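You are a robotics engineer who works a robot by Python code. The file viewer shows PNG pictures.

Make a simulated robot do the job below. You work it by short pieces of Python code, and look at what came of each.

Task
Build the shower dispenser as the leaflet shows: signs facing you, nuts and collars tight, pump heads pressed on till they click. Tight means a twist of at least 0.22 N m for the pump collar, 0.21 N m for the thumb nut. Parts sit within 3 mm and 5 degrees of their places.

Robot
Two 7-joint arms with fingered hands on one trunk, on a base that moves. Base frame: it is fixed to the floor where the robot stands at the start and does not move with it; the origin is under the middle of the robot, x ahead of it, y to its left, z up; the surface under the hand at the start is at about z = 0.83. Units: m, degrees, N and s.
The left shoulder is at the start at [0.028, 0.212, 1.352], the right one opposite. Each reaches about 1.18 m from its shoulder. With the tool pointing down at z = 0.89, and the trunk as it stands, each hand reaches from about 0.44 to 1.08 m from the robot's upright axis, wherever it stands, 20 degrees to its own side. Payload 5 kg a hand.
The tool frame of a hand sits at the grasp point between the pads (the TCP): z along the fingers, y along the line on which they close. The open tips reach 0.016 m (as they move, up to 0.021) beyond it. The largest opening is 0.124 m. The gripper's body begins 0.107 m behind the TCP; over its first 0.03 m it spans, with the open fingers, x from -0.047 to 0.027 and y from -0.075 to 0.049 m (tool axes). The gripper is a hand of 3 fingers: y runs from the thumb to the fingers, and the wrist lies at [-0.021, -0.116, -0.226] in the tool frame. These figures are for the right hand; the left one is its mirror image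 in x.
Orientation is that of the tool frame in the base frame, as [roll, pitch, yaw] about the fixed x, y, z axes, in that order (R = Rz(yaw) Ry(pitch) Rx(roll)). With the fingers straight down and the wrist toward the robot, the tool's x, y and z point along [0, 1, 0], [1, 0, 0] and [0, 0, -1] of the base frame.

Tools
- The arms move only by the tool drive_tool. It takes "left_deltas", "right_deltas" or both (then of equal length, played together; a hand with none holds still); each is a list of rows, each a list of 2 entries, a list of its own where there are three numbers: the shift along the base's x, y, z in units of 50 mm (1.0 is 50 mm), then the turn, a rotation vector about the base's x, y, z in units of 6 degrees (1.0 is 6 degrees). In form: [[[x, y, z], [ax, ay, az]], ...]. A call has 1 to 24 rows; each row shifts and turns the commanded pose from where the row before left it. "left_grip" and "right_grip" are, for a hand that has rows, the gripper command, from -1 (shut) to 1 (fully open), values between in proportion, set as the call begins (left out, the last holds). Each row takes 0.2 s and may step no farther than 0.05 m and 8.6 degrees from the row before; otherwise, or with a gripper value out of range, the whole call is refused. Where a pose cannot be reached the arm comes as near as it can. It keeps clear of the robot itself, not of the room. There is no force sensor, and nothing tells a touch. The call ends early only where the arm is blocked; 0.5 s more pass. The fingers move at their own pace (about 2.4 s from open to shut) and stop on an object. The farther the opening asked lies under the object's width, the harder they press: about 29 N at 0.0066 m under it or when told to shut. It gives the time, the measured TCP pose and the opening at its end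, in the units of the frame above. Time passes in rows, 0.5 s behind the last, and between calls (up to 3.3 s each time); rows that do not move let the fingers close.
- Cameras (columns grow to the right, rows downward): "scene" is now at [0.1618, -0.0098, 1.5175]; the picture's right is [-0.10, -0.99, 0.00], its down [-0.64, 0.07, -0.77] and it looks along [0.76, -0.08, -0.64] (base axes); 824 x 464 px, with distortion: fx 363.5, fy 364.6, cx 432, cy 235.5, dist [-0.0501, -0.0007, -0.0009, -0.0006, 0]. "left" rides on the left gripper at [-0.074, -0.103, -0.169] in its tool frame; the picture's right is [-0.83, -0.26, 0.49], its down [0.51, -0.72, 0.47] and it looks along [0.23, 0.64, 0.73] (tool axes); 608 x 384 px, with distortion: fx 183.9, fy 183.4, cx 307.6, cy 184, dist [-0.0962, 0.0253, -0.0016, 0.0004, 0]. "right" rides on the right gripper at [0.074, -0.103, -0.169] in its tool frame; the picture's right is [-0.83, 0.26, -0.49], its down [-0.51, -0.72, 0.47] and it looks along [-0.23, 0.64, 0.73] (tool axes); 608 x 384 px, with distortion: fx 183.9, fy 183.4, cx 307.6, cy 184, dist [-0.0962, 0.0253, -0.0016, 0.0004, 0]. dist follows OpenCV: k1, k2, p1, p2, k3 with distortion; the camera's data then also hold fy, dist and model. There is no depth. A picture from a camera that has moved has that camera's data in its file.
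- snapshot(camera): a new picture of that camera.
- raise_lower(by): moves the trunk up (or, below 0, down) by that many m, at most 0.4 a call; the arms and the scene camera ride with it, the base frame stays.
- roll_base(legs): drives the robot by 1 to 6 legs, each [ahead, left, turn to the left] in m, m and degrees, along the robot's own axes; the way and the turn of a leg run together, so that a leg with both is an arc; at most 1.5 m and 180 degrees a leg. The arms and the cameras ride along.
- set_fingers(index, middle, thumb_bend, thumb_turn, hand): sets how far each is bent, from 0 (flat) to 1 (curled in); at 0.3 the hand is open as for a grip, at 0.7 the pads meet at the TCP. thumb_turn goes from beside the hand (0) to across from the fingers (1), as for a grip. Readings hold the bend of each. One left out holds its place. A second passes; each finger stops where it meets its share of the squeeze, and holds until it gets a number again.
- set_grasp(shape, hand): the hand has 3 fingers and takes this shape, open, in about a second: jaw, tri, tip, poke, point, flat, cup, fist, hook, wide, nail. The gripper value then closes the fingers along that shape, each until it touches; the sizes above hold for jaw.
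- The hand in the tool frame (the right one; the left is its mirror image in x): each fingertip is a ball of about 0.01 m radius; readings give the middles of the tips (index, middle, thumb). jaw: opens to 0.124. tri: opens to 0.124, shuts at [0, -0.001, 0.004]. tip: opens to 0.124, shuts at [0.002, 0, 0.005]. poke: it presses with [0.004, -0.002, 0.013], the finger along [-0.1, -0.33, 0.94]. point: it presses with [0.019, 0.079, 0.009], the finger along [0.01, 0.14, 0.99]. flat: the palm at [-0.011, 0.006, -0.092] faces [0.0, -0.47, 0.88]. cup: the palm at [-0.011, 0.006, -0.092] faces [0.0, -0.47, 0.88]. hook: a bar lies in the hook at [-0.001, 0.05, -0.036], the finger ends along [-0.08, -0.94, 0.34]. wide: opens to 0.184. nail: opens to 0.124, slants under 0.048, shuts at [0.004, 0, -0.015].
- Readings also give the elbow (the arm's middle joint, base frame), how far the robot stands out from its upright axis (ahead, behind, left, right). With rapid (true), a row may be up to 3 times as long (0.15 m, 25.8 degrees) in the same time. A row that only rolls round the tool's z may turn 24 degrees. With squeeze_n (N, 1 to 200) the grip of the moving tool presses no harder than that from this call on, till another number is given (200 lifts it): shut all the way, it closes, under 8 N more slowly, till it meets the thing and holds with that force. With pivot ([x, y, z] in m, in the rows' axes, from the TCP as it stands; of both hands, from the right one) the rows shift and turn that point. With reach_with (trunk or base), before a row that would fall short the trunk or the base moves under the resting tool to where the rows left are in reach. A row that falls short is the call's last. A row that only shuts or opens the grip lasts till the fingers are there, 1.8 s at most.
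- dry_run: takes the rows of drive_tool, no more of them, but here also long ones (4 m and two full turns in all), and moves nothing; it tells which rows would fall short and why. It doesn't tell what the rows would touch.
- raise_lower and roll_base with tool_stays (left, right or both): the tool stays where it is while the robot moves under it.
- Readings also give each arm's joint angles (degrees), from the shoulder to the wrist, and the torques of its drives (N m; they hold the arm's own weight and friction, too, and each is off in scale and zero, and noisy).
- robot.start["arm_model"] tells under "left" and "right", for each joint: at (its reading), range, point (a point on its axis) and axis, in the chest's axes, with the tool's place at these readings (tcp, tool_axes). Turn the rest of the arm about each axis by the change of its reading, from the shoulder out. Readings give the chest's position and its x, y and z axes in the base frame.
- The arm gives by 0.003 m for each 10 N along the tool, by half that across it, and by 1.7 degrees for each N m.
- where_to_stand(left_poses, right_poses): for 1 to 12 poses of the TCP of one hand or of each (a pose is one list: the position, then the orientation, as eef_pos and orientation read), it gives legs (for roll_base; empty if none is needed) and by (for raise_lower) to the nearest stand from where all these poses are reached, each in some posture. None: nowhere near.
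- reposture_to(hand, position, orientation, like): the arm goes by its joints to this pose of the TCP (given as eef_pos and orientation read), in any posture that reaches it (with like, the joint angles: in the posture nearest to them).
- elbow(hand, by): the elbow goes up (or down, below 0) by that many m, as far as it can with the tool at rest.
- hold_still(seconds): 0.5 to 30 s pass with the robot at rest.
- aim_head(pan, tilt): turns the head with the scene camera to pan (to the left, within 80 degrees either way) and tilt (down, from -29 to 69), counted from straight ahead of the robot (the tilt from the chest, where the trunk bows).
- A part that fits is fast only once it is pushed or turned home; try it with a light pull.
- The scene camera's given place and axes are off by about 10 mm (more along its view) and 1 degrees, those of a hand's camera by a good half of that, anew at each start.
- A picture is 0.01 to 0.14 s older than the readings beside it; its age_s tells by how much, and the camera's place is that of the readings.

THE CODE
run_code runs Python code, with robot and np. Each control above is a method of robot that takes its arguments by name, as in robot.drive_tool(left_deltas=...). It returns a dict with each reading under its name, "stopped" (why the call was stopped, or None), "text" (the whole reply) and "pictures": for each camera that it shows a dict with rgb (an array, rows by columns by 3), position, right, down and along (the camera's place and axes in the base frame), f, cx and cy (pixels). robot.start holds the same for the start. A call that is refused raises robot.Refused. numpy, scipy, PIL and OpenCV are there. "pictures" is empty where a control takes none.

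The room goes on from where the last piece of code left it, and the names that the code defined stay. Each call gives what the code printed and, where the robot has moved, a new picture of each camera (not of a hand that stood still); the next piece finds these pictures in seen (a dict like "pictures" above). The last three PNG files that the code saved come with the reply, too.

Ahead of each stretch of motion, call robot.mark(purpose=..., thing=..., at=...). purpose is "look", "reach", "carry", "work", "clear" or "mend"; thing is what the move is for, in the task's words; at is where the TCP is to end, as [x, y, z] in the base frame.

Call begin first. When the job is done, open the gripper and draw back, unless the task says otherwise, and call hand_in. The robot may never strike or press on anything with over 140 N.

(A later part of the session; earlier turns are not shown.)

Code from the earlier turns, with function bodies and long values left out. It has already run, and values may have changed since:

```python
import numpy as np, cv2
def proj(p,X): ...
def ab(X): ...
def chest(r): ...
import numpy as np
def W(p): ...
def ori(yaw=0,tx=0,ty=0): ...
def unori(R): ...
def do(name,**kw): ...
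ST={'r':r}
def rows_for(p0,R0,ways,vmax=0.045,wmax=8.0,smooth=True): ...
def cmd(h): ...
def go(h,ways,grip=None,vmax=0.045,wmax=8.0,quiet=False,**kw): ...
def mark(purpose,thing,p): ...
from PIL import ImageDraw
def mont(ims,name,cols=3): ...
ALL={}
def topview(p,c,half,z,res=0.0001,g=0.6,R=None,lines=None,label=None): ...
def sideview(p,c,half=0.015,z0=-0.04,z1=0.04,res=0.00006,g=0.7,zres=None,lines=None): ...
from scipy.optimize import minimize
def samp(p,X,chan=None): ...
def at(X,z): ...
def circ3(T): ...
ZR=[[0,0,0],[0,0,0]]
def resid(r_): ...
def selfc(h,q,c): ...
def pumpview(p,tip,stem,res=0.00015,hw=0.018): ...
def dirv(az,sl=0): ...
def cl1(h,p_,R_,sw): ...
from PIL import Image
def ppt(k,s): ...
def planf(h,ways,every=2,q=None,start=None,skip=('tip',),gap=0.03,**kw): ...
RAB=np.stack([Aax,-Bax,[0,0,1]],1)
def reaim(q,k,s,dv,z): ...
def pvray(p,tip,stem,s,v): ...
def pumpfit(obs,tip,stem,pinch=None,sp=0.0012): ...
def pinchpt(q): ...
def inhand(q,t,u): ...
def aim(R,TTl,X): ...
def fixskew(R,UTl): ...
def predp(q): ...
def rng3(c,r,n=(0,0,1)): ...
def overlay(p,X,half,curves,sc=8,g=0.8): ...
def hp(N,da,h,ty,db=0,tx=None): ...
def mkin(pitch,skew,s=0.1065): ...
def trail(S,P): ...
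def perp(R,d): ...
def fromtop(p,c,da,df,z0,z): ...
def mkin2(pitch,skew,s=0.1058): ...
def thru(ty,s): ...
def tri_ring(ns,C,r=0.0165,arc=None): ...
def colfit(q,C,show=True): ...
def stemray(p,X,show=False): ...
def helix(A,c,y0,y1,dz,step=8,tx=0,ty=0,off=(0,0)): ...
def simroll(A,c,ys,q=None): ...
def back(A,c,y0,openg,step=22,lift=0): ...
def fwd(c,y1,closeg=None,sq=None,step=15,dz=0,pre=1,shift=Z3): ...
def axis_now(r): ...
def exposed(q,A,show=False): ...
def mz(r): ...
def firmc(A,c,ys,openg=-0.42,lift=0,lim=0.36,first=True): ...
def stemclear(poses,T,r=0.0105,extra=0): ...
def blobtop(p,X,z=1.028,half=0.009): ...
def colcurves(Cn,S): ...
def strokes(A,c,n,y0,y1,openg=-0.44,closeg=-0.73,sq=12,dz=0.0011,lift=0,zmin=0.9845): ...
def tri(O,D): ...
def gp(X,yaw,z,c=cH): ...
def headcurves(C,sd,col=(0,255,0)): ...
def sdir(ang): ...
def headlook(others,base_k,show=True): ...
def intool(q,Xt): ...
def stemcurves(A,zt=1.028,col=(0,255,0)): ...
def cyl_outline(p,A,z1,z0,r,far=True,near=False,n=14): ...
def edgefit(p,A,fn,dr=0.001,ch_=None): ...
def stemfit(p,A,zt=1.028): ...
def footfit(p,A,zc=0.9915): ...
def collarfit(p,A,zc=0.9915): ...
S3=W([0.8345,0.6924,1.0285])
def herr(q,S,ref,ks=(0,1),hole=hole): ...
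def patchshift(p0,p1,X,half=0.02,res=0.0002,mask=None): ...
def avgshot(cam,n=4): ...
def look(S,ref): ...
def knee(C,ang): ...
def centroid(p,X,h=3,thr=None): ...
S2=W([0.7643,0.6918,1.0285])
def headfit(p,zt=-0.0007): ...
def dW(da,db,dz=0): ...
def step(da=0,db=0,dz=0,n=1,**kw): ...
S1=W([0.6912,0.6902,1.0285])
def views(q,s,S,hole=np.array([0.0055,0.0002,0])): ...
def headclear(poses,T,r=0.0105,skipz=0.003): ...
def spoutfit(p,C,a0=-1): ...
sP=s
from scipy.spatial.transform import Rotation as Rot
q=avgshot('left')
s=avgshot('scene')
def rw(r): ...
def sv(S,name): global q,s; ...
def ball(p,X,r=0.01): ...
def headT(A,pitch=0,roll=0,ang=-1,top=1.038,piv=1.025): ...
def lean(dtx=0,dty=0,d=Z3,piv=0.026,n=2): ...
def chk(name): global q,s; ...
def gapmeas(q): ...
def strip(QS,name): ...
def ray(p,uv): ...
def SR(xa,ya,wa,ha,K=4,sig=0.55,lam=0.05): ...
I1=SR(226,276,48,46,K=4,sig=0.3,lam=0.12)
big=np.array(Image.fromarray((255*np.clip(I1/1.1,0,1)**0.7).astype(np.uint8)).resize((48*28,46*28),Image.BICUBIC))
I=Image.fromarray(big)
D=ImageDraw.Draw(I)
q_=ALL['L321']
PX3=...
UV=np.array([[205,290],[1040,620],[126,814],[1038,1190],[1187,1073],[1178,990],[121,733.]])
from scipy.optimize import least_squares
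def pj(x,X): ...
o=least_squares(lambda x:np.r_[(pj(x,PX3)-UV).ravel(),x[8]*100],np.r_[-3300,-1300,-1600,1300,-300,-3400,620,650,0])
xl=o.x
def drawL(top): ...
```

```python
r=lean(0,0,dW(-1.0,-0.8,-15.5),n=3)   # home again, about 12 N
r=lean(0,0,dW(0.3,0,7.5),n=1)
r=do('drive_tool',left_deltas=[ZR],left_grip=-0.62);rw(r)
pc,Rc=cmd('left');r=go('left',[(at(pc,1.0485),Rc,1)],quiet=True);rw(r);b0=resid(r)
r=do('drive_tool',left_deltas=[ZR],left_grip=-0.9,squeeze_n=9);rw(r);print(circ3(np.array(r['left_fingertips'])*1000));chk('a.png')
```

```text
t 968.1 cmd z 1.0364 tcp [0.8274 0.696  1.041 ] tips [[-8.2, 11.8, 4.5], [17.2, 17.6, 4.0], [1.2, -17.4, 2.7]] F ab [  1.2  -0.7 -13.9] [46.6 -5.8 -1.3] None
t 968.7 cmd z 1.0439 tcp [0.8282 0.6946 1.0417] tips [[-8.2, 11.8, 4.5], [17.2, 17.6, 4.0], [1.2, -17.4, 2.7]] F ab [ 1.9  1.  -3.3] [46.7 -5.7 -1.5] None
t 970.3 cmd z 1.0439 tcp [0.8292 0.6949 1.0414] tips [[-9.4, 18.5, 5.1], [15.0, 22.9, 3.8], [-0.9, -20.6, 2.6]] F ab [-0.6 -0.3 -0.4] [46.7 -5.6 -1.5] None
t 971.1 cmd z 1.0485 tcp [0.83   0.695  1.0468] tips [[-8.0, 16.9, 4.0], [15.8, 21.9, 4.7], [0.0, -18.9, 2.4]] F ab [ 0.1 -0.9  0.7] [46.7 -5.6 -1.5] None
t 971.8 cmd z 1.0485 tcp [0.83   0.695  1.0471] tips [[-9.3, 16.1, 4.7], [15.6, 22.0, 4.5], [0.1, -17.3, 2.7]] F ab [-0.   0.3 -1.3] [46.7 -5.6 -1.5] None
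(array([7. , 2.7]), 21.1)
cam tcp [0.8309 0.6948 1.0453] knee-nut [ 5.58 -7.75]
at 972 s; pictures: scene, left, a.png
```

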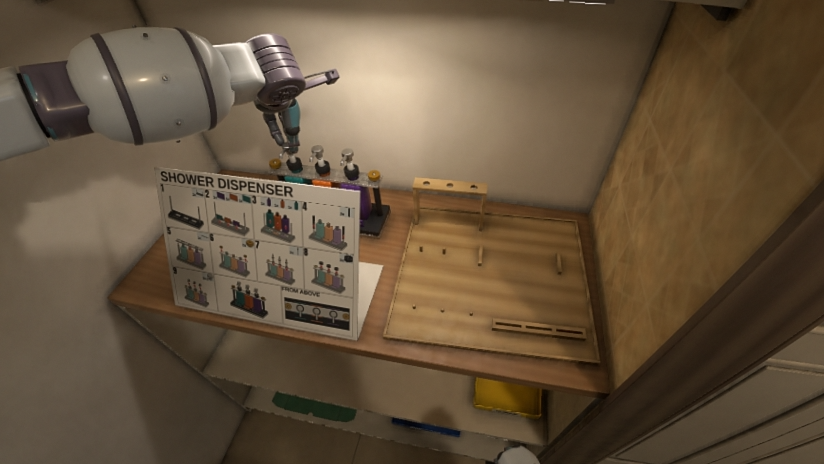

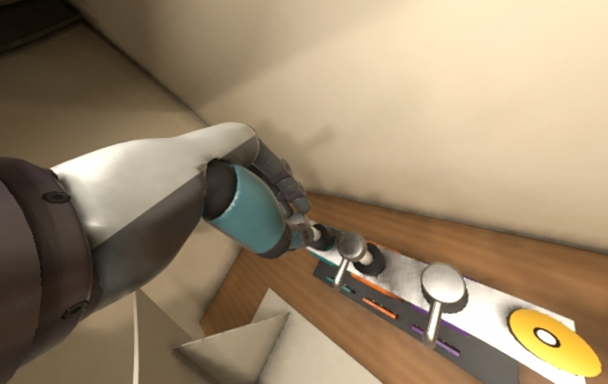

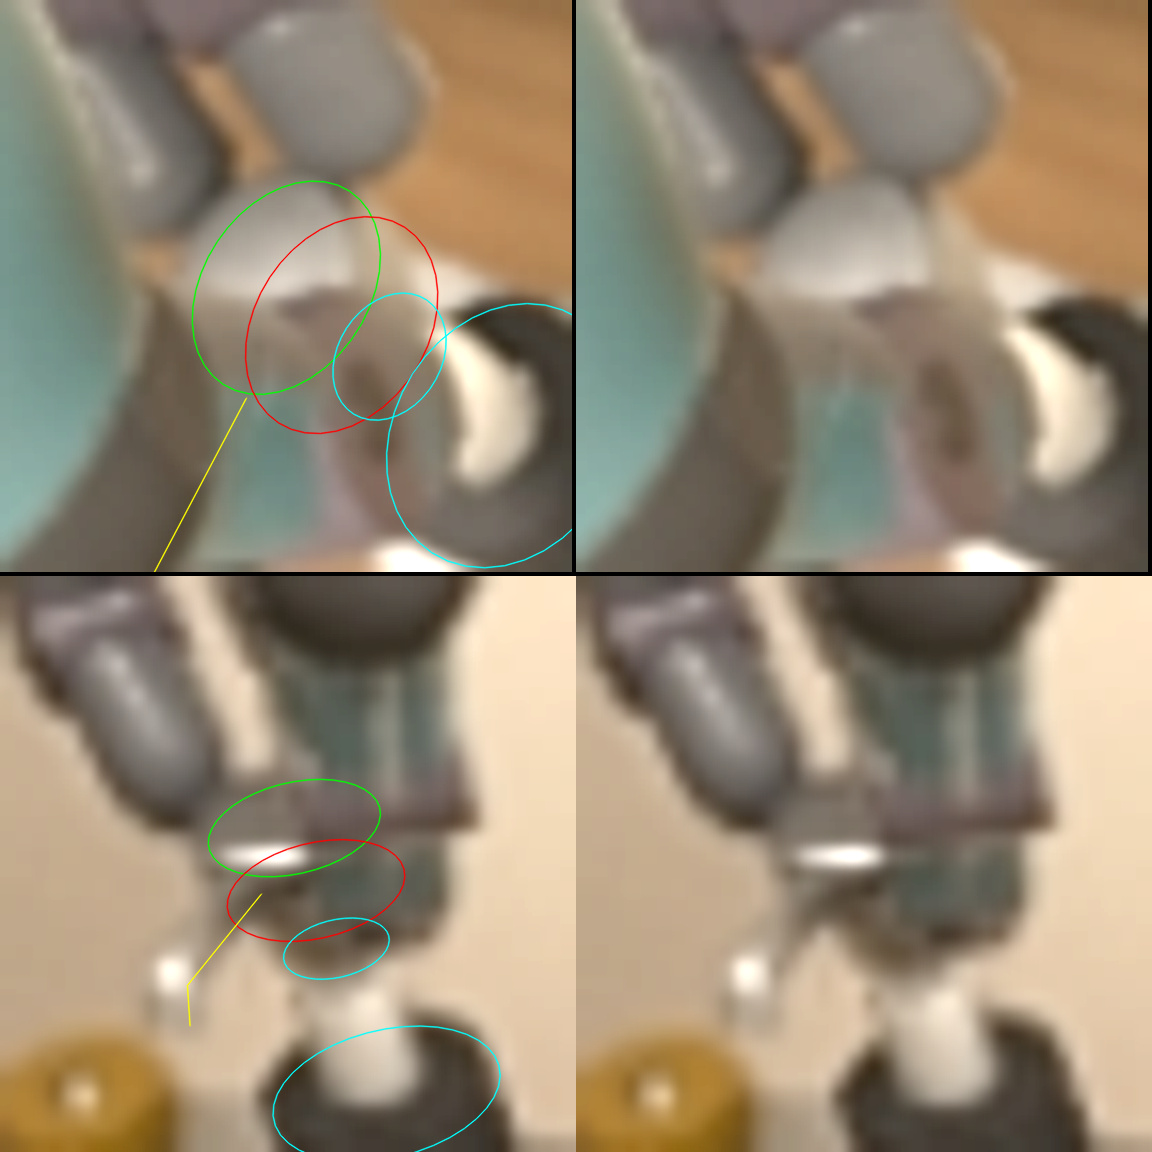

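```python
mark('work','pump head',at(S3,1.043))
r=lean(0,0,dW(-0.5,0,-5),n=1)
pc,Rc=cmd('left');r=go('left',[(pc+dW(0,-0.5,-17),Rc,5)],grip=-0.9,squeeze_n=200,quiet=True);rw(r);print(circ3(np.array(r['left_fingertips'])*1000));chk('b.png')
```

```text
t 972.6 cmd z 1.0435 tcp [0.8289 0.6949 1.0435] tips [[-7.8, 13.9, 3.5], [15.9, 20.8, 5.4], [0.2, -16.2, 2.7]] F ab [-0.7 -1.2 -6. ] [46.7 -5.7 -1.5] None
t 974.1 cmd z 1.0265 tcp [0.8247 0.696  1.0361] tips [[-7.9, 5.0, 0.8], [15.8, 21.9, 4.1], [-4.3, -9.7, 0.7]] F ab [  1.4  -4.2 -19.2] [46.6 -6.1 -1.3] None
(array([12. ,  2.1]), 20.2)
cam tcp [0.8258 0.6966 1.0339] knee-nut [ 6.08 -6.71]
at 974 s; pictures: scene, left, b.png
```

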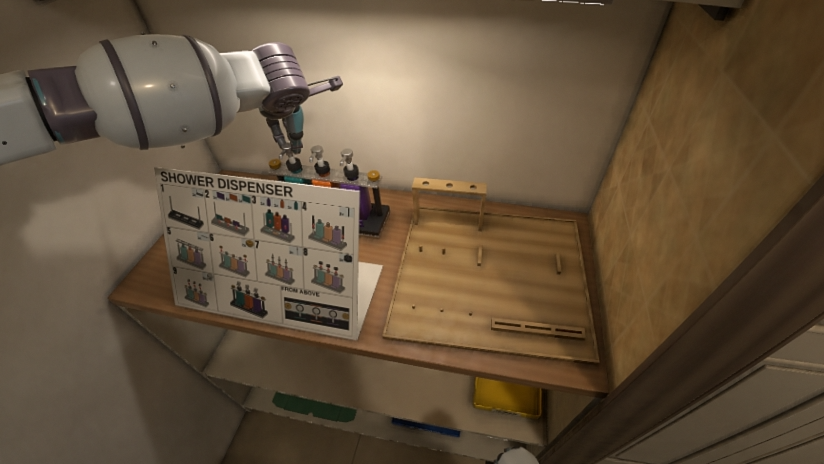

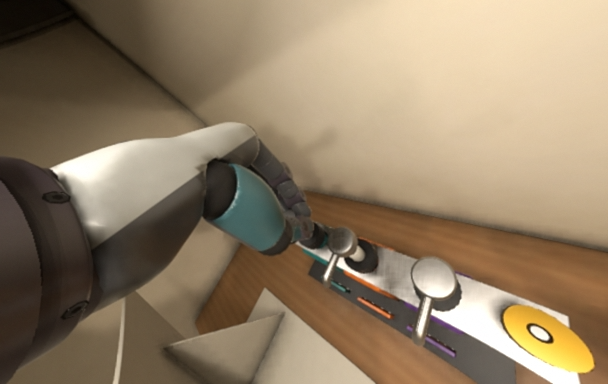

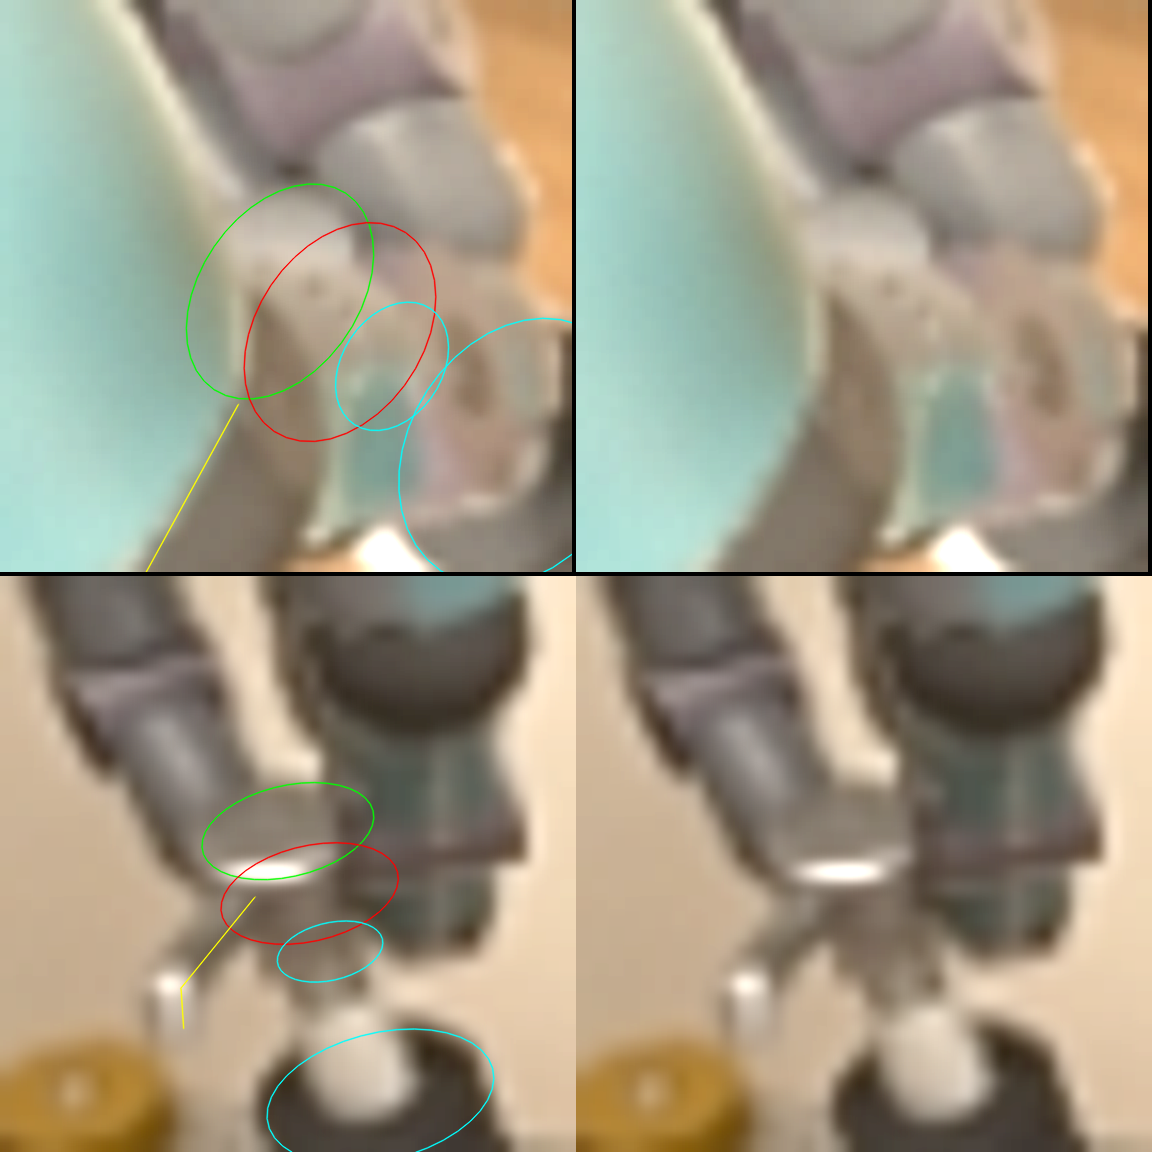

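```python
mark('clear','pump head',at(S3,1.07))
r=lean(0,0,dW(0,0,10),n=2)
r=do('drive_tool',left_deltas=[ZR],left_grip=-0.42);rw(r);chk('c.png')
```

```text
t 975.0 cmd z 1.0365 tcp [0.8265 0.6955 1.0371] tips [[-8.0, 5.2, 2.0], [15.5, 23.4, 4.7], [-4.3, -9.7, 0.7]] F ab [ 4.9 -1.5 -5.3] [46.5 -5.6 -1.3] None
t 976.6 cmd z 1.0365 tcp [0.8298 0.6945 1.0351] tips [[-8.6, 27.8, 5.3], [15.6, 29.7, 5.1], [0.2, -28.9, 4.2]] F ab [-0.3  0.5 -0.7] [46.7 -5.6 -1.4] None
cam tcp [0.8308 0.6951 1.0354] knee-nut [ 6.74 -7.75]
at 977 s; pictures: scene, left, c.png
```

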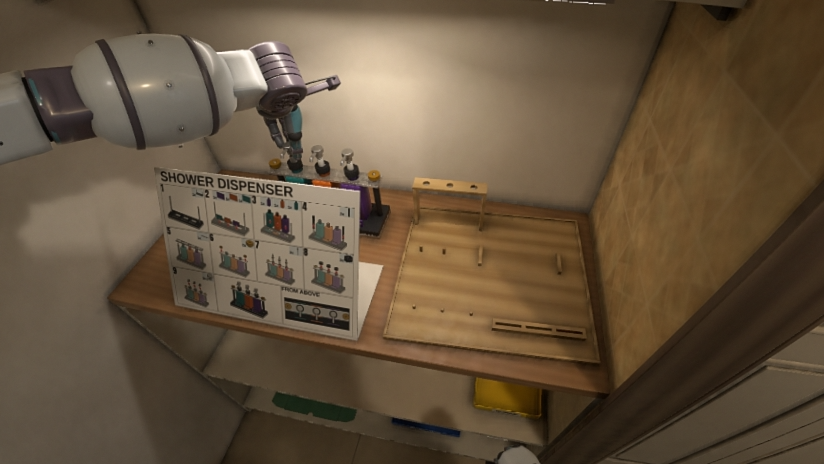

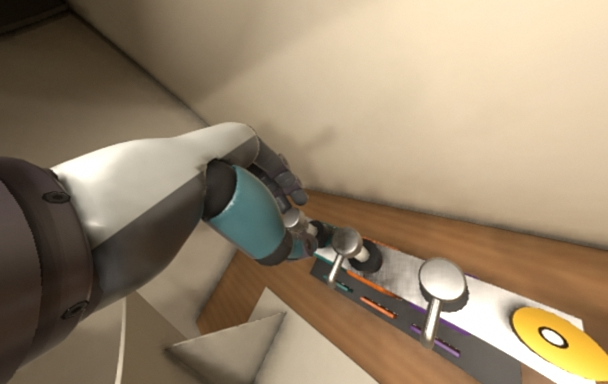

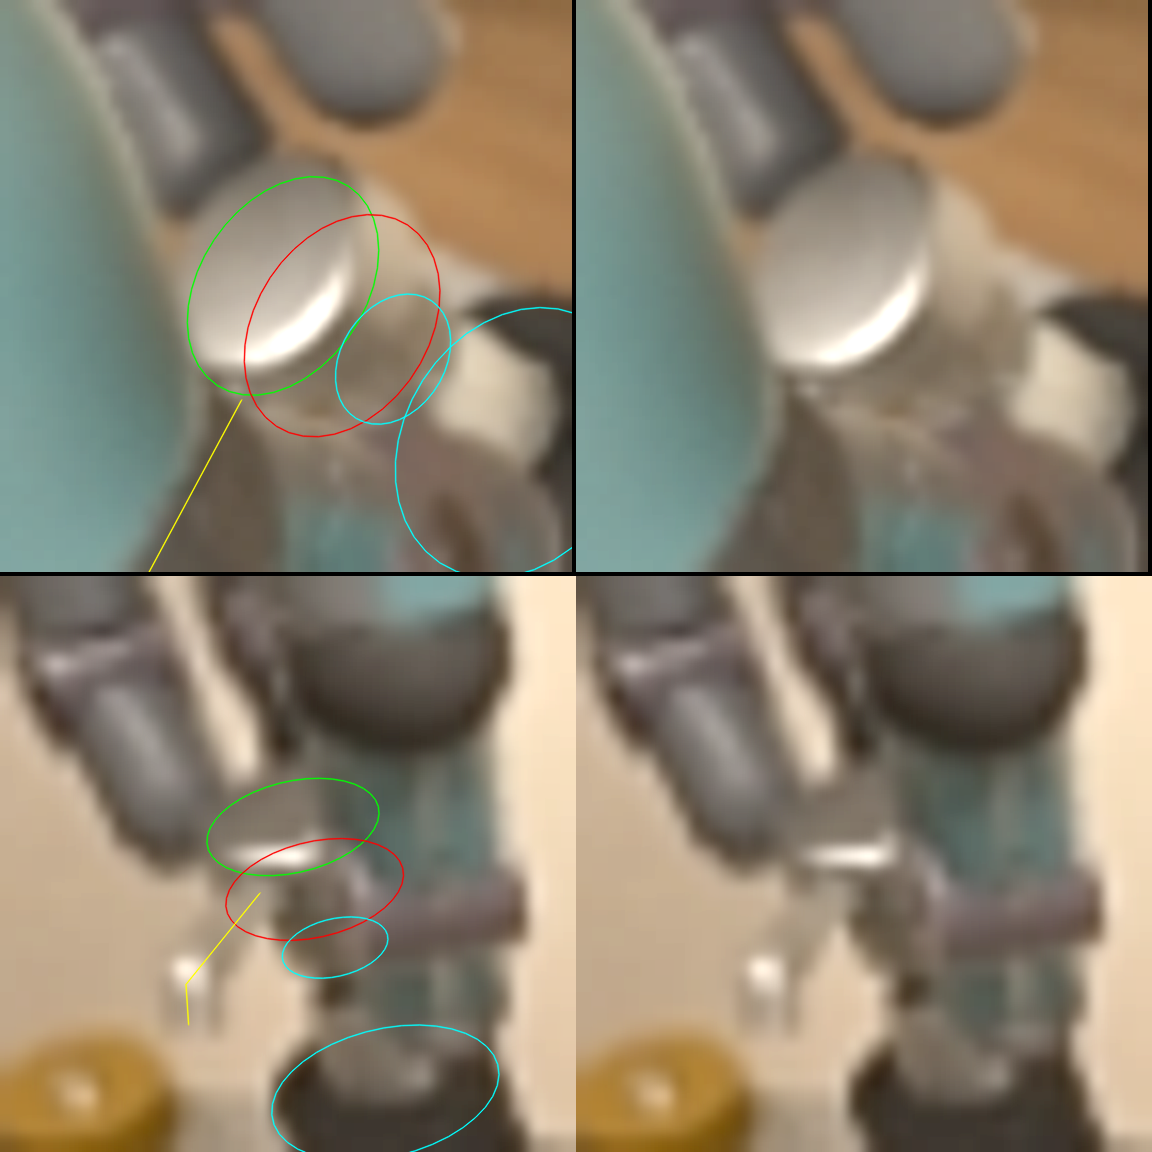

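```python
def rimfit(p,C,R_=0.012,arc=(0,360),pri=0.0):
    t=np.radians(np.linspace(*arc,90,endpoint=False));e0=np.stack([np.cos(t),np.sin(t),0*t],1)@RAB.T
    def curve(x):
        Rr=Rot.from_rotvec(np.radians(-x[2])*np.cross([0,0,1.],sdir(-1))+np.radians(x[3])*sdir(-1)).as_matrix();return C+dW(x[0],x[1]),e0@Rr.T
    def f(x):
        c,e=curve(x);a=np.log(samp(p,c+e*(R_+0.0009)).clip(5));b=np.log(samp(p,c+e*(R_-0.0009)).clip(5));return -np.mean(np.linalg.norm(a-b,axis=1)**0.6)+pri*(x[2]**2+x[3]**2)
    b=min((minimize(f,[i,j,0,0],method='Nelder-Mead',options=dict(xatol=0.02,fatol=1e-5,initial_simplex=np.array([i,j,0,0])+np.r_[[[0]*4],np.diag([.7,.7,4,4])])) for i in(-1,1,3) for j in(-1,1,3)),key=lambda o:o.fun)
    c,e=curve(b.x);return b.x.round(1),round(-b.fun,2),c+e*R_
ims=[]
for n,S in ((q['name'],S3),('L342',S3),('L288',S2),('L317',S1)):
    p=ALL[n];x,sc,Cv=rimfit(p,at(S,1.0375));print(n,x,sc)
    ims.append(sideview(p,at(S,1.02),half=0.022,z0=-0.045,z1=0.042,res=0.00012,zres=0.00012))
mont(ims,'a.png',4)
```

```text
L410 [ 3.9  2.1 -4.  -3.1] 0.75
L342 [  1.8  -0.8 -10.3  -4.2] 0.98
L288 [ 0.  -0.2 -7.5 -1.6] 1.0
L317 [ 3.3 -0.8 -2.5 -5.1] 1.1
at 977 s; pictures: a.png
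```

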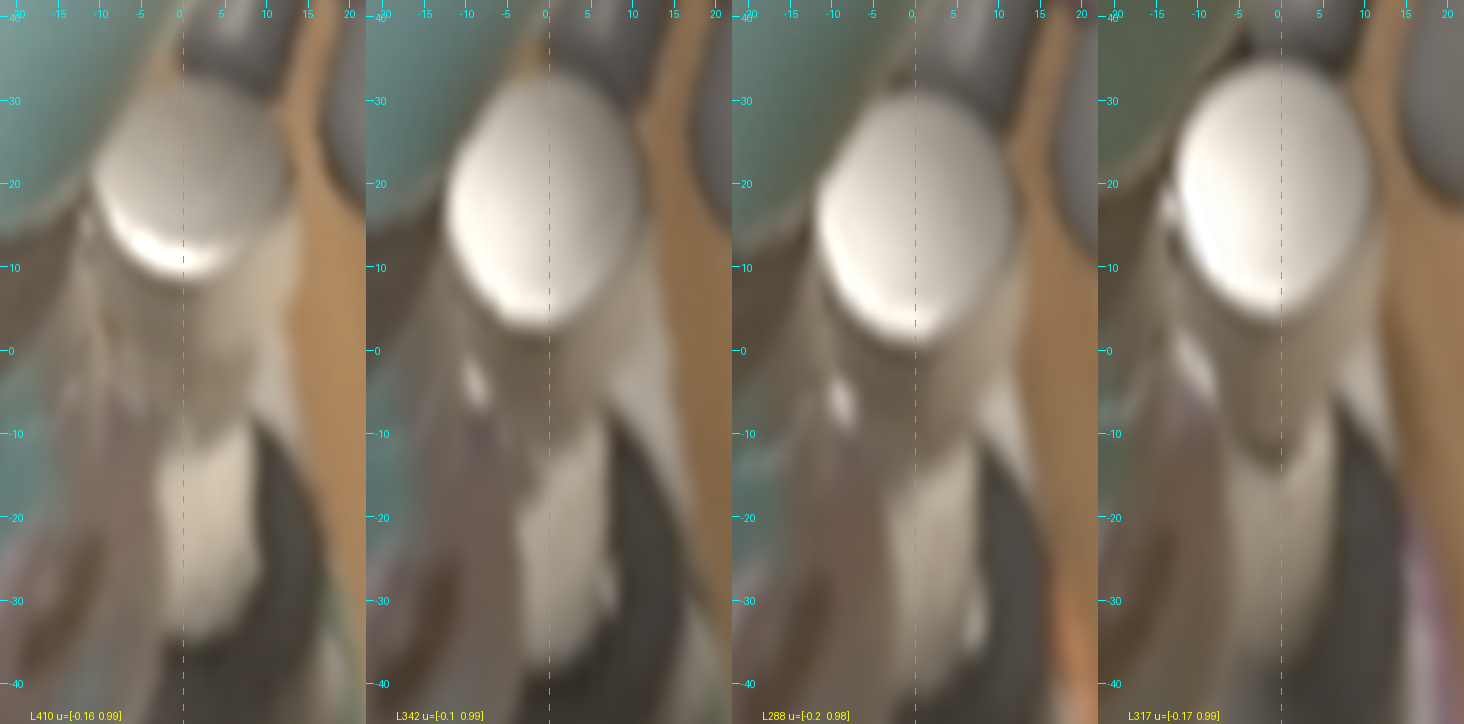

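```python
mark('mend','pump head',at(S3,1.038))
pc,Rc=cmd('left');d=Rc@np.array([0.0006,0.0018,0]);Rg=ori(46,-3,1.5)
r=go('left',[(at(pc+d,1.041),Rg,1)],quiet=True);b0=resid(r)
r=do('drive_tool',left_deltas=[ZR],left_grip=-0.88,squeeze_n=20);rw(r);print(circ3(np.array(r['left_fingertips'])*1000))
mark('work','pump head',at(S3,1.036))
r=lean(-2.5,-6,dW(0,0,-9),piv=0.013,n=3);print(circ3(np.array(r['left_fingertips'])*1000));chk('b.png')
mont([sideview(q,at(S3,1.02),half=0.022,z0=-0.045,z1=0.042,res=0.00012,zres=0.00012),sideview(s,at(S3,1.02),half=0.04,z0=-0.045,z1=0.042,res=0.00012,zres=0.00012),sideview(sP,at(S3,1.02),half=0.04,z0=-0.045,z1=0.042,res=0.00012,zres=0.00012)],'c.png',3)
d_=at(S3,1.038)-q['position'];el=np.arctan2(-d_[2],np.hypot(*d_[:2]));print(np.degrees(el),24*np.tan(el))
```

```text
t 978.6 cmd z 1.0410 tcp [0.8314 0.6957 1.039 ] tips [[-7.7, 17.3, 4.2], [14.9, 19.5, 4.6], [-1.1, -19.8, 2.7]] F ab [ 0.1 -0.   0.4] [46.7 -3.6  1.4] None
(array([5.3, 0.5]), 21.3)
t 979.7 cmd z 1.0314 tcp [0.8286 0.6965 1.0363] tips [[-8.6, 16.0, 2.8], [16.6, 19.2, 3.6], [-0.1, -17.1, 2.7]] F ab [  0.3   1.9 -11.7] [46.5 -6.5 -4.2] None
(array([6. , 2.1]), 20.1)
cam tcp [0.8296 0.6954 1.0364] knee-nut [ 7.79 -7.61]
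42.32559033263166 21.85792218560276
at 980 s; pictures: scene, left, b.png, c.png
```

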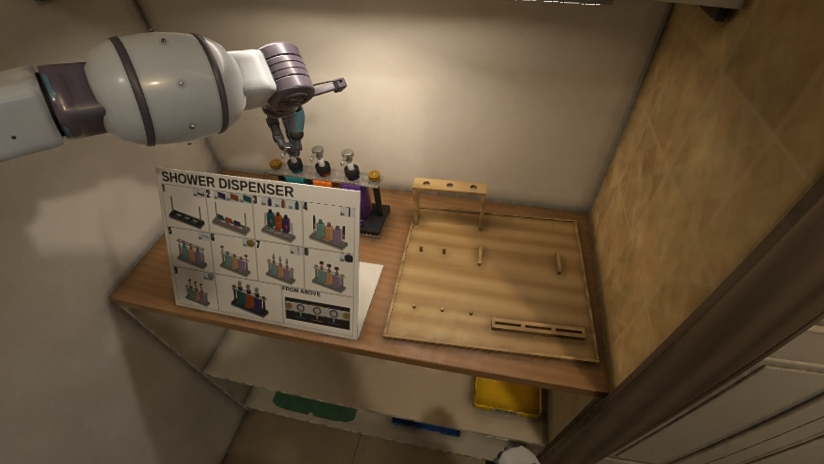

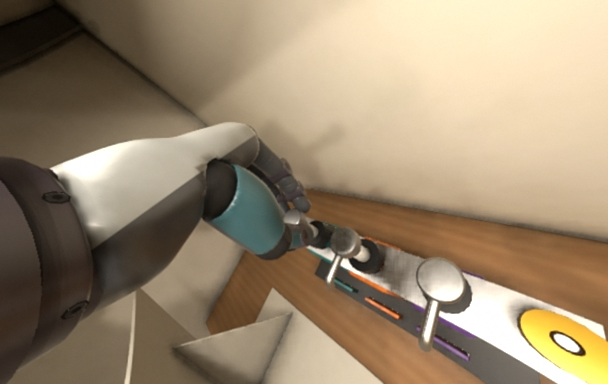

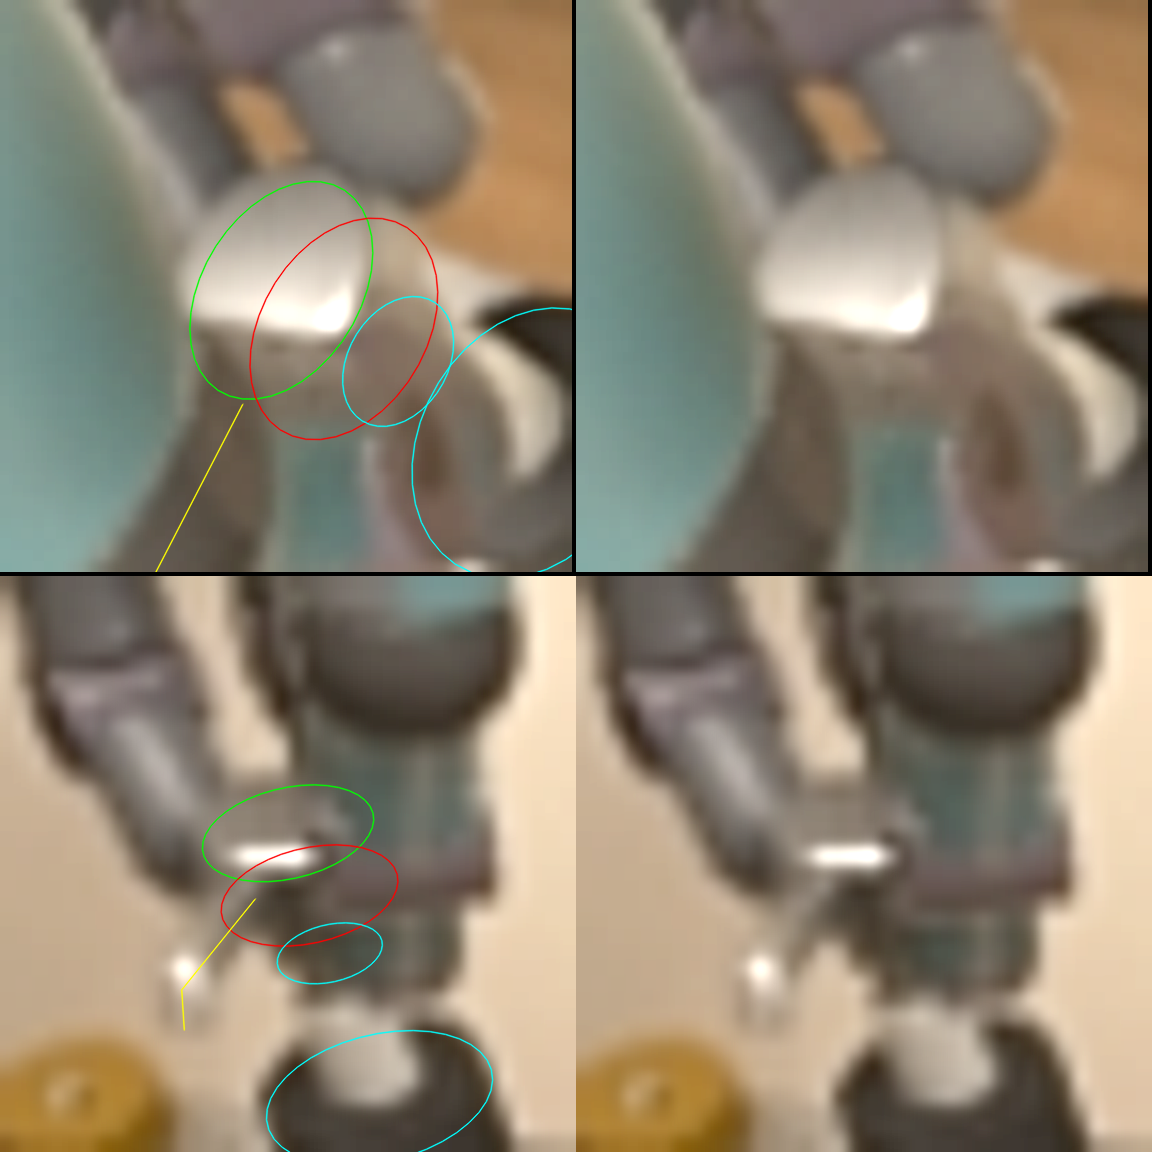

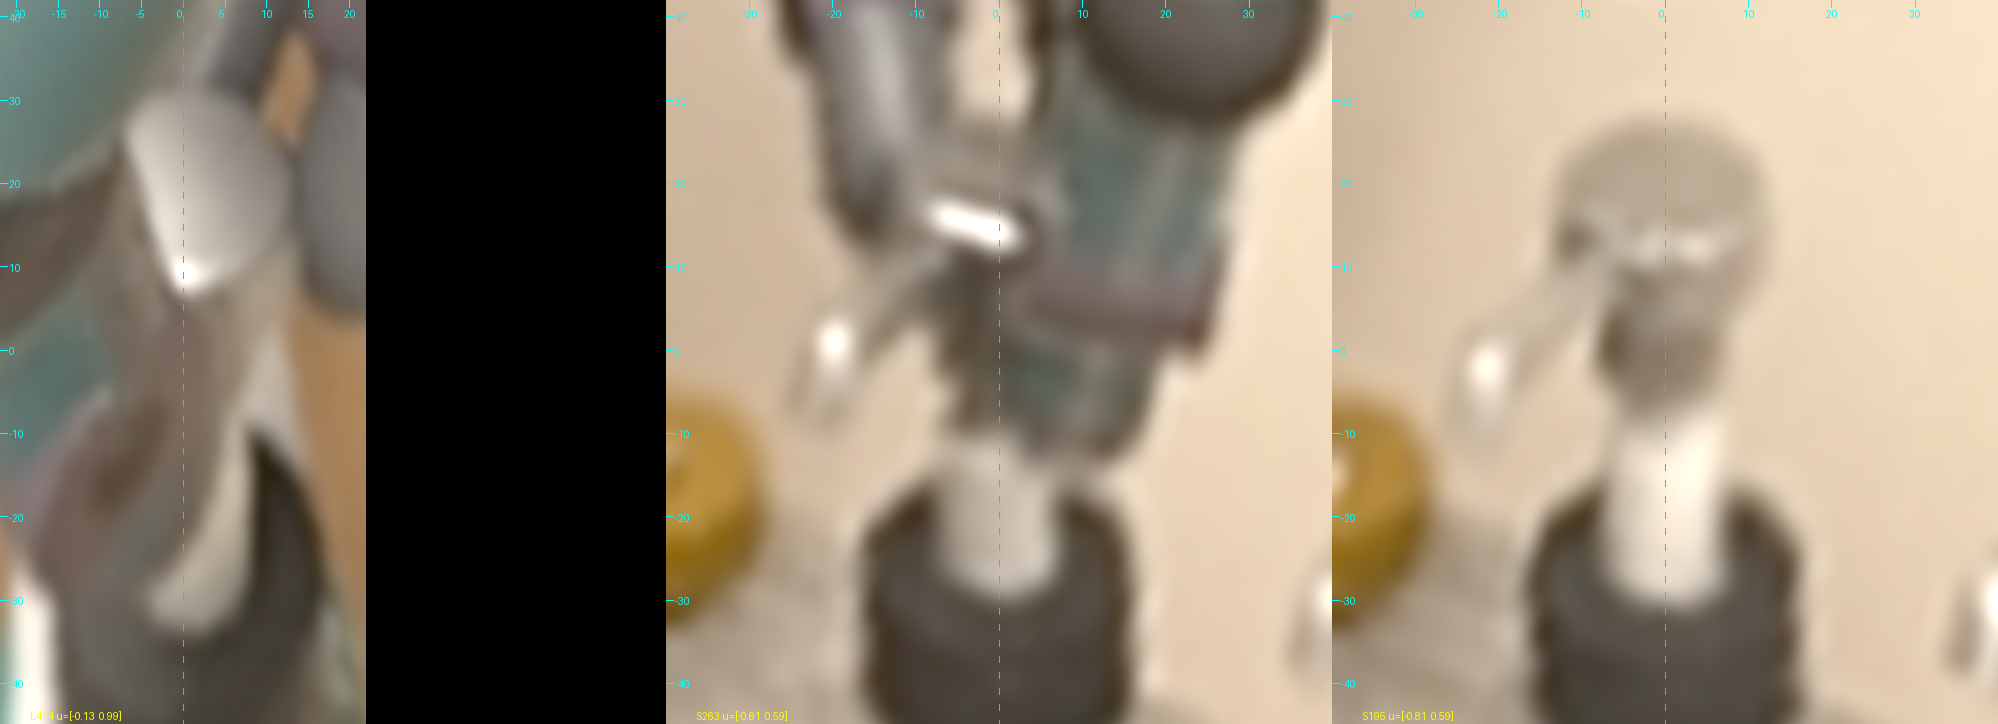

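```python
for n,S in ((q['name'],S3),('L410',S3),('L342',S3),('L288',S2),('L317',S1),('L346',S3)):
    p=ALL[n];d_=at(S,1.038)-p['position'];h=np.hypot(*d_[:2]);v=-d_[2]
    # near and far rim of a level top, as the side view shows them
    f=lambda x,z:(1.038+v)-(v-z)*h/(h+x)-1.02
    print(n,np.round(unori(p['pose'][1]),1),'el %.1f'%np.degrees(np.arctan2(v,h)),'near %.1f far %.1f ext %.1f foot %.1f'%(1000*f(-0.012,-0.0005),1000*f(0.0122,-0.0005),1000*(f(0.0122,0)-f(-0.012,0)),1000*f(-0.007,-0.0465)),ab(p['position']).round(3))
```

```text
L414 [46.5 -6.5 -4.1] el 42.3 near 5.6 far 27.8 ext 22.1 foot -37.4 [0.68  0.673 1.18 ]
L410 [46.7 -5.5 -1.5] el 44.6 near 4.6 far 28.7 ext 24.0 foot -38.0 [0.687 0.669 1.185]
L342 [48.1 -0.7  0.2] el 49.6 near 2.0 far 30.7 ext 28.6 foot -39.7 [0.7   0.678 1.197]
L288 [42.8 -0.7  0.2] el 49.1 near 2.3 far 30.4 ext 28.1 foot -39.5 [0.631 0.665 1.195]
L317 [45.1 -0.3  0.2] el 50.5 near 1.4 far 31.1 ext 29.6 foot -40.1 [0.561 0.667 1.199]
L346 [ 30.8 -13.5   0.1] el 47.3 near 3.4 far 29.8 ext 26.3 foot -38.5 [0.7   0.603 1.213]
at 980 s; pictures: none, as the robot has not moved
```

```python
r=lean(-0.5,2.5,dW(0,-0.5,-4),piv=0.013,n=2)
mark('clear','pump head',at(S3+dW(25,-15),1.08))
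r=lean(0,0,dW(0,0,9.5),n=2)
r=do('drive_tool',left_deltas=[ZR],left_grip=-0.44);rw(r);chk('a.png');qo=q
for d,R_ in (((25,-15,1.08),ori(30,-13)),((35,-20,1.08),ori(25,-13)),((40,-10,1.075),ori(20,-12))):
    P=at(S3+dW(d[0],d[1]),d[2]);print(d,[np.ravel(proj(qo,intool(qo,R_.T@(X-P)))).round() for X in (at(S3,1.038)+dW(12,0),knee(at(S3,1.038),-1)+dW(3,0),at(S3,1.038)+sdir(-1)*0.015+dW(3,0))],cl1('left',P,R_,97))
mont([sideview(q,at(S3,1.02),half=0.022,z0=-0.045,z1=0.042,res=0.00012,zres=0.00012)],'c.png',1)
p=q;d_=at(S3,1.038)-p['position'];h=np.hypot(*d_[:2]);v=-d_[2];f=lambda x,z:(1.038+v)-(v-z)*h/(h+x)-1.02;print('near %.1f far %.1f foot %.1f'%(1000*f(-0.012,-0.0005),1000*f(0.0122,-0.0005),1000*f(-0.007,-0.0465)))
```

```text
t 980.6 cmd z 1.0276 tcp [0.8281 0.6946 1.0349] tips [[-8.6, 16.0, 2.8], [16.6, 19.2, 3.6], [-0.1, -17.1, 2.7]] F ab [ -1.8  -0.6 -19.4] [46.9 -7.  -1.6] None
t 981.3 cmd z 1.0371 tcp [0.829  0.6961 1.0372] tips [[-8.6, 16.0, 2.8], [16.8, 18.6, 5.4], [-0.1, -17.1, 2.7]] F ab [ 0.8  1.2 -4.2] [46.9 -6.7 -1.8] None
t 982.8 cmd z 1.0371 tcp [0.8301 0.695  1.0365] tips [[-7.8, 26.9, 4.7], [16.1, 26.9, 4.9], [0.3, -28.6, 3.8]] F ab [ 0.2  0.2 -1. ] [46.8 -6.6 -1.7] None
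cam tcp [0.8308 0.6952 1.0355] knee-nut [ 6.68 -7.11]
(25, -15, 1.08) [array([327., 225.]), array([328., 253.]), array([331., 236.])] 46
(35, -20, 1.08) [array([334., 220.]), array([338., 247.]), array([339., 230.])] 51
(40, -10, 1.075) [array([334., 223.]), array([342., 250.]), array([341., 233.])] 46
near 5.0 far 28.3 foot -37.8
at 983 s; pictures: scene, left, a.png, c.png
```

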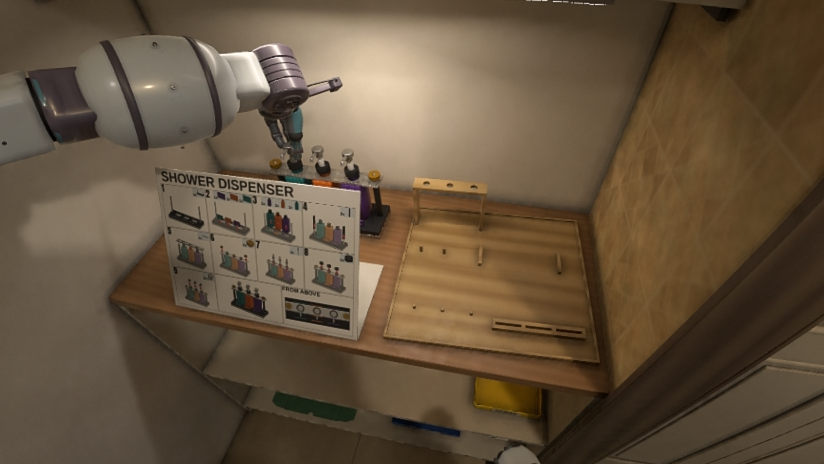

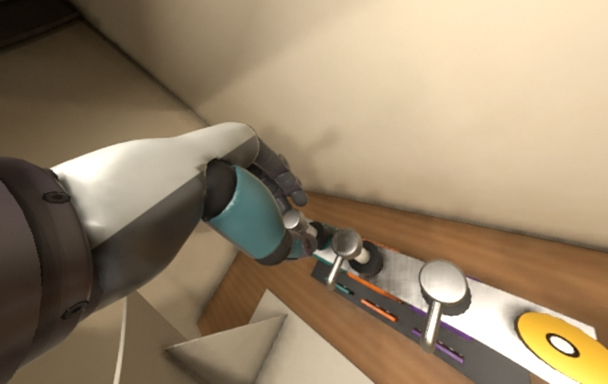

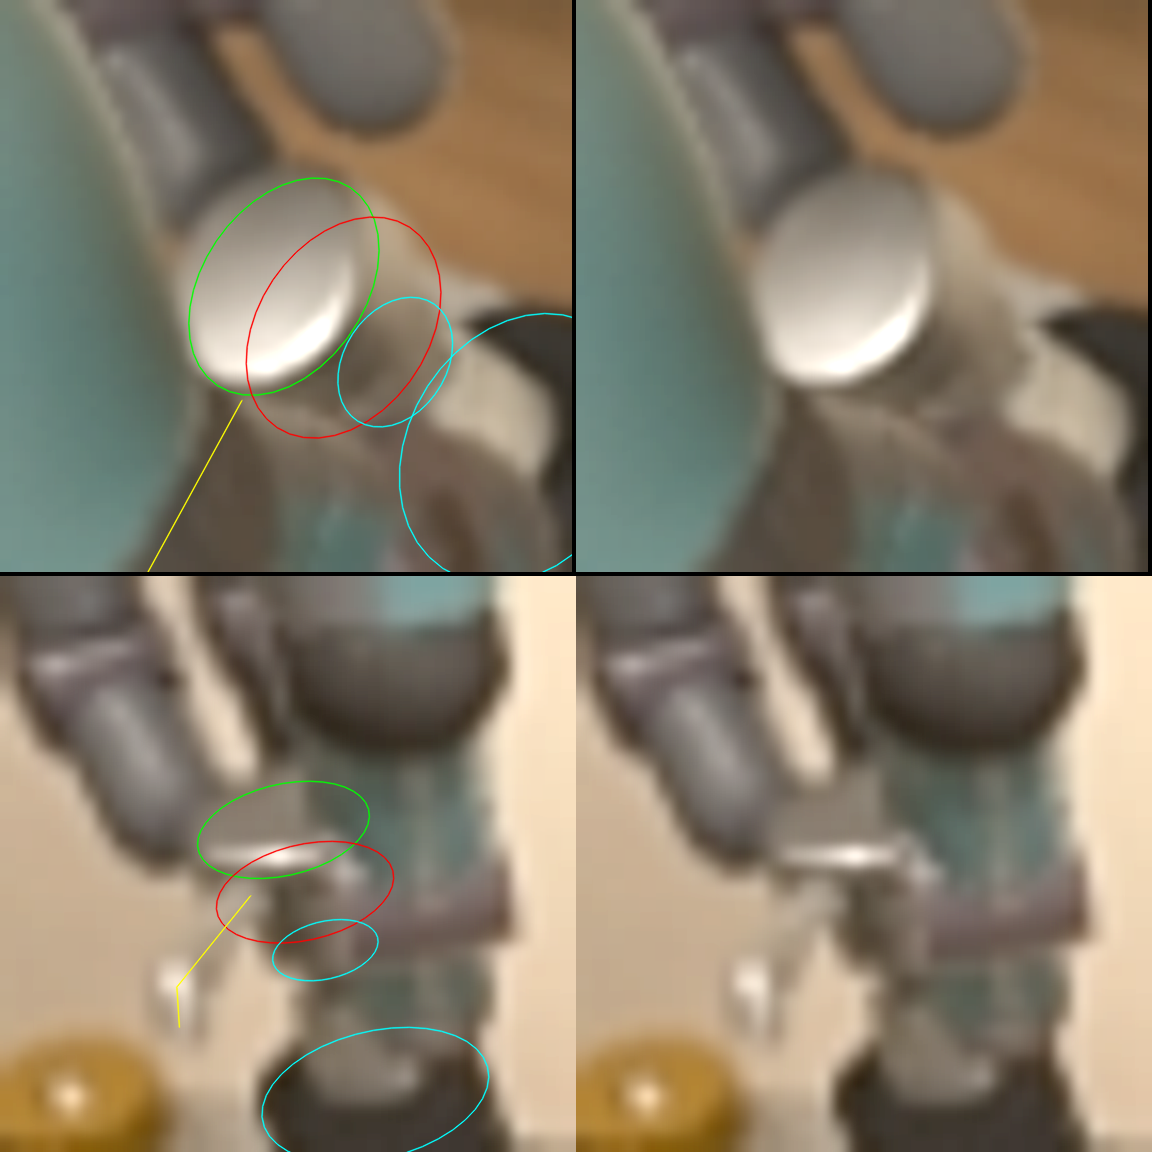

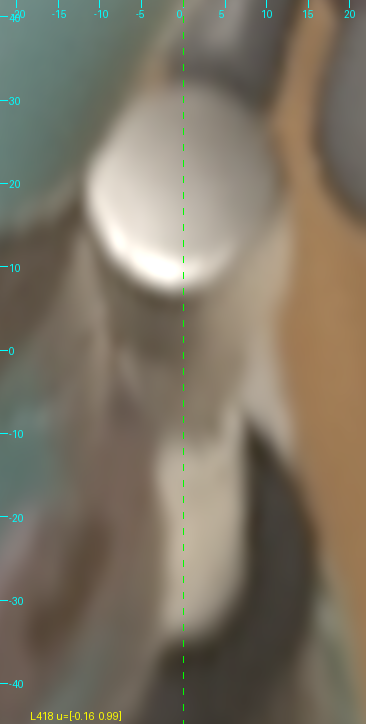

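```python
p0,R0=cmd('left');HS=[at(S1,1.0385),at(S2,1.0385),at(S3,1.0385)];ANG=[-1,-1,-1];ch=chest(ST['r'])
PV=at(S3+dW(30,-16),1.083);RV=ori(28,-13)
ways=[(at(p0,1.052),R0,1),(at(p0,1.070),ori(44,-9,-1),2),(PV,RV,2)]
q_=planf('left',ways,every=1);rows,poses=rows_for(p0,R0,ways);hc=headclear(poses,r['left_fingertips']);print(hc);assert min(hc)>=4
r=go('left',ways,quiet=True);rw(r);q=avgshot('left',6);s=avgshot('scene',6);qV=q;sV=s
ims=[overlay(q,at(S,1.025),34,headT(S)+stemcurves(S,1.0285)[2:],sc=9) for S in (S3,S2,S1)]+[overlay(q,at(S,1.025),34,[],sc=9) for S in (S3,S2,S1)]
mont(ims,'b.png',3)
```

```text
0 [0.832 0.696 1.052] [46. -6. -2.] sw 99 j6 38 [(0.031, 'upshelf', 'drum'), (0.036, 'upshelf', 'neck')]
1 [0.832 0.696 1.061] [45. -7. -1.] sw 99 j6 38 [(0.026, 'upshelf', 'drum'), (0.035, 'upshelf', 'neck')]
2 [0.832 0.696 1.07 ] [44. -9. -1.] sw 99 j6 39 [(0.023, 'upshelf', 'drum'), (0.036, 'upshelf', 'neck')]
3 [0.848 0.686 1.076] [ 36. -11.  -0.] sw 98 j3 44 [(0.032, 'upshelf', 'drum'), (0.06, 'upshelf', 'neck')]
4 [0.864 0.676 1.083] [ 28. -13.  -0.] sw 98 j4 43 [(0.045, 'upshelf', 'drum'), (0.08, 'upshelf', 'cuff')]
rows 5 worst (0.023, 'upshelf', 'drum')
[5, 9, 14, 15, 25]
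t 984.3 cmd z 1.0830 tcp [0.8626 0.6765 1.0805] tips [[-7.8, 26.9, 4.7], [16.1, 26.9, 4.9], [0.3, -28.6, 3.8]] F ab [ 0.7  1.2 -1.8] [ 28.7 -13.6  -0. ] None
at 984 s; pictures: scene, left, b.png
```

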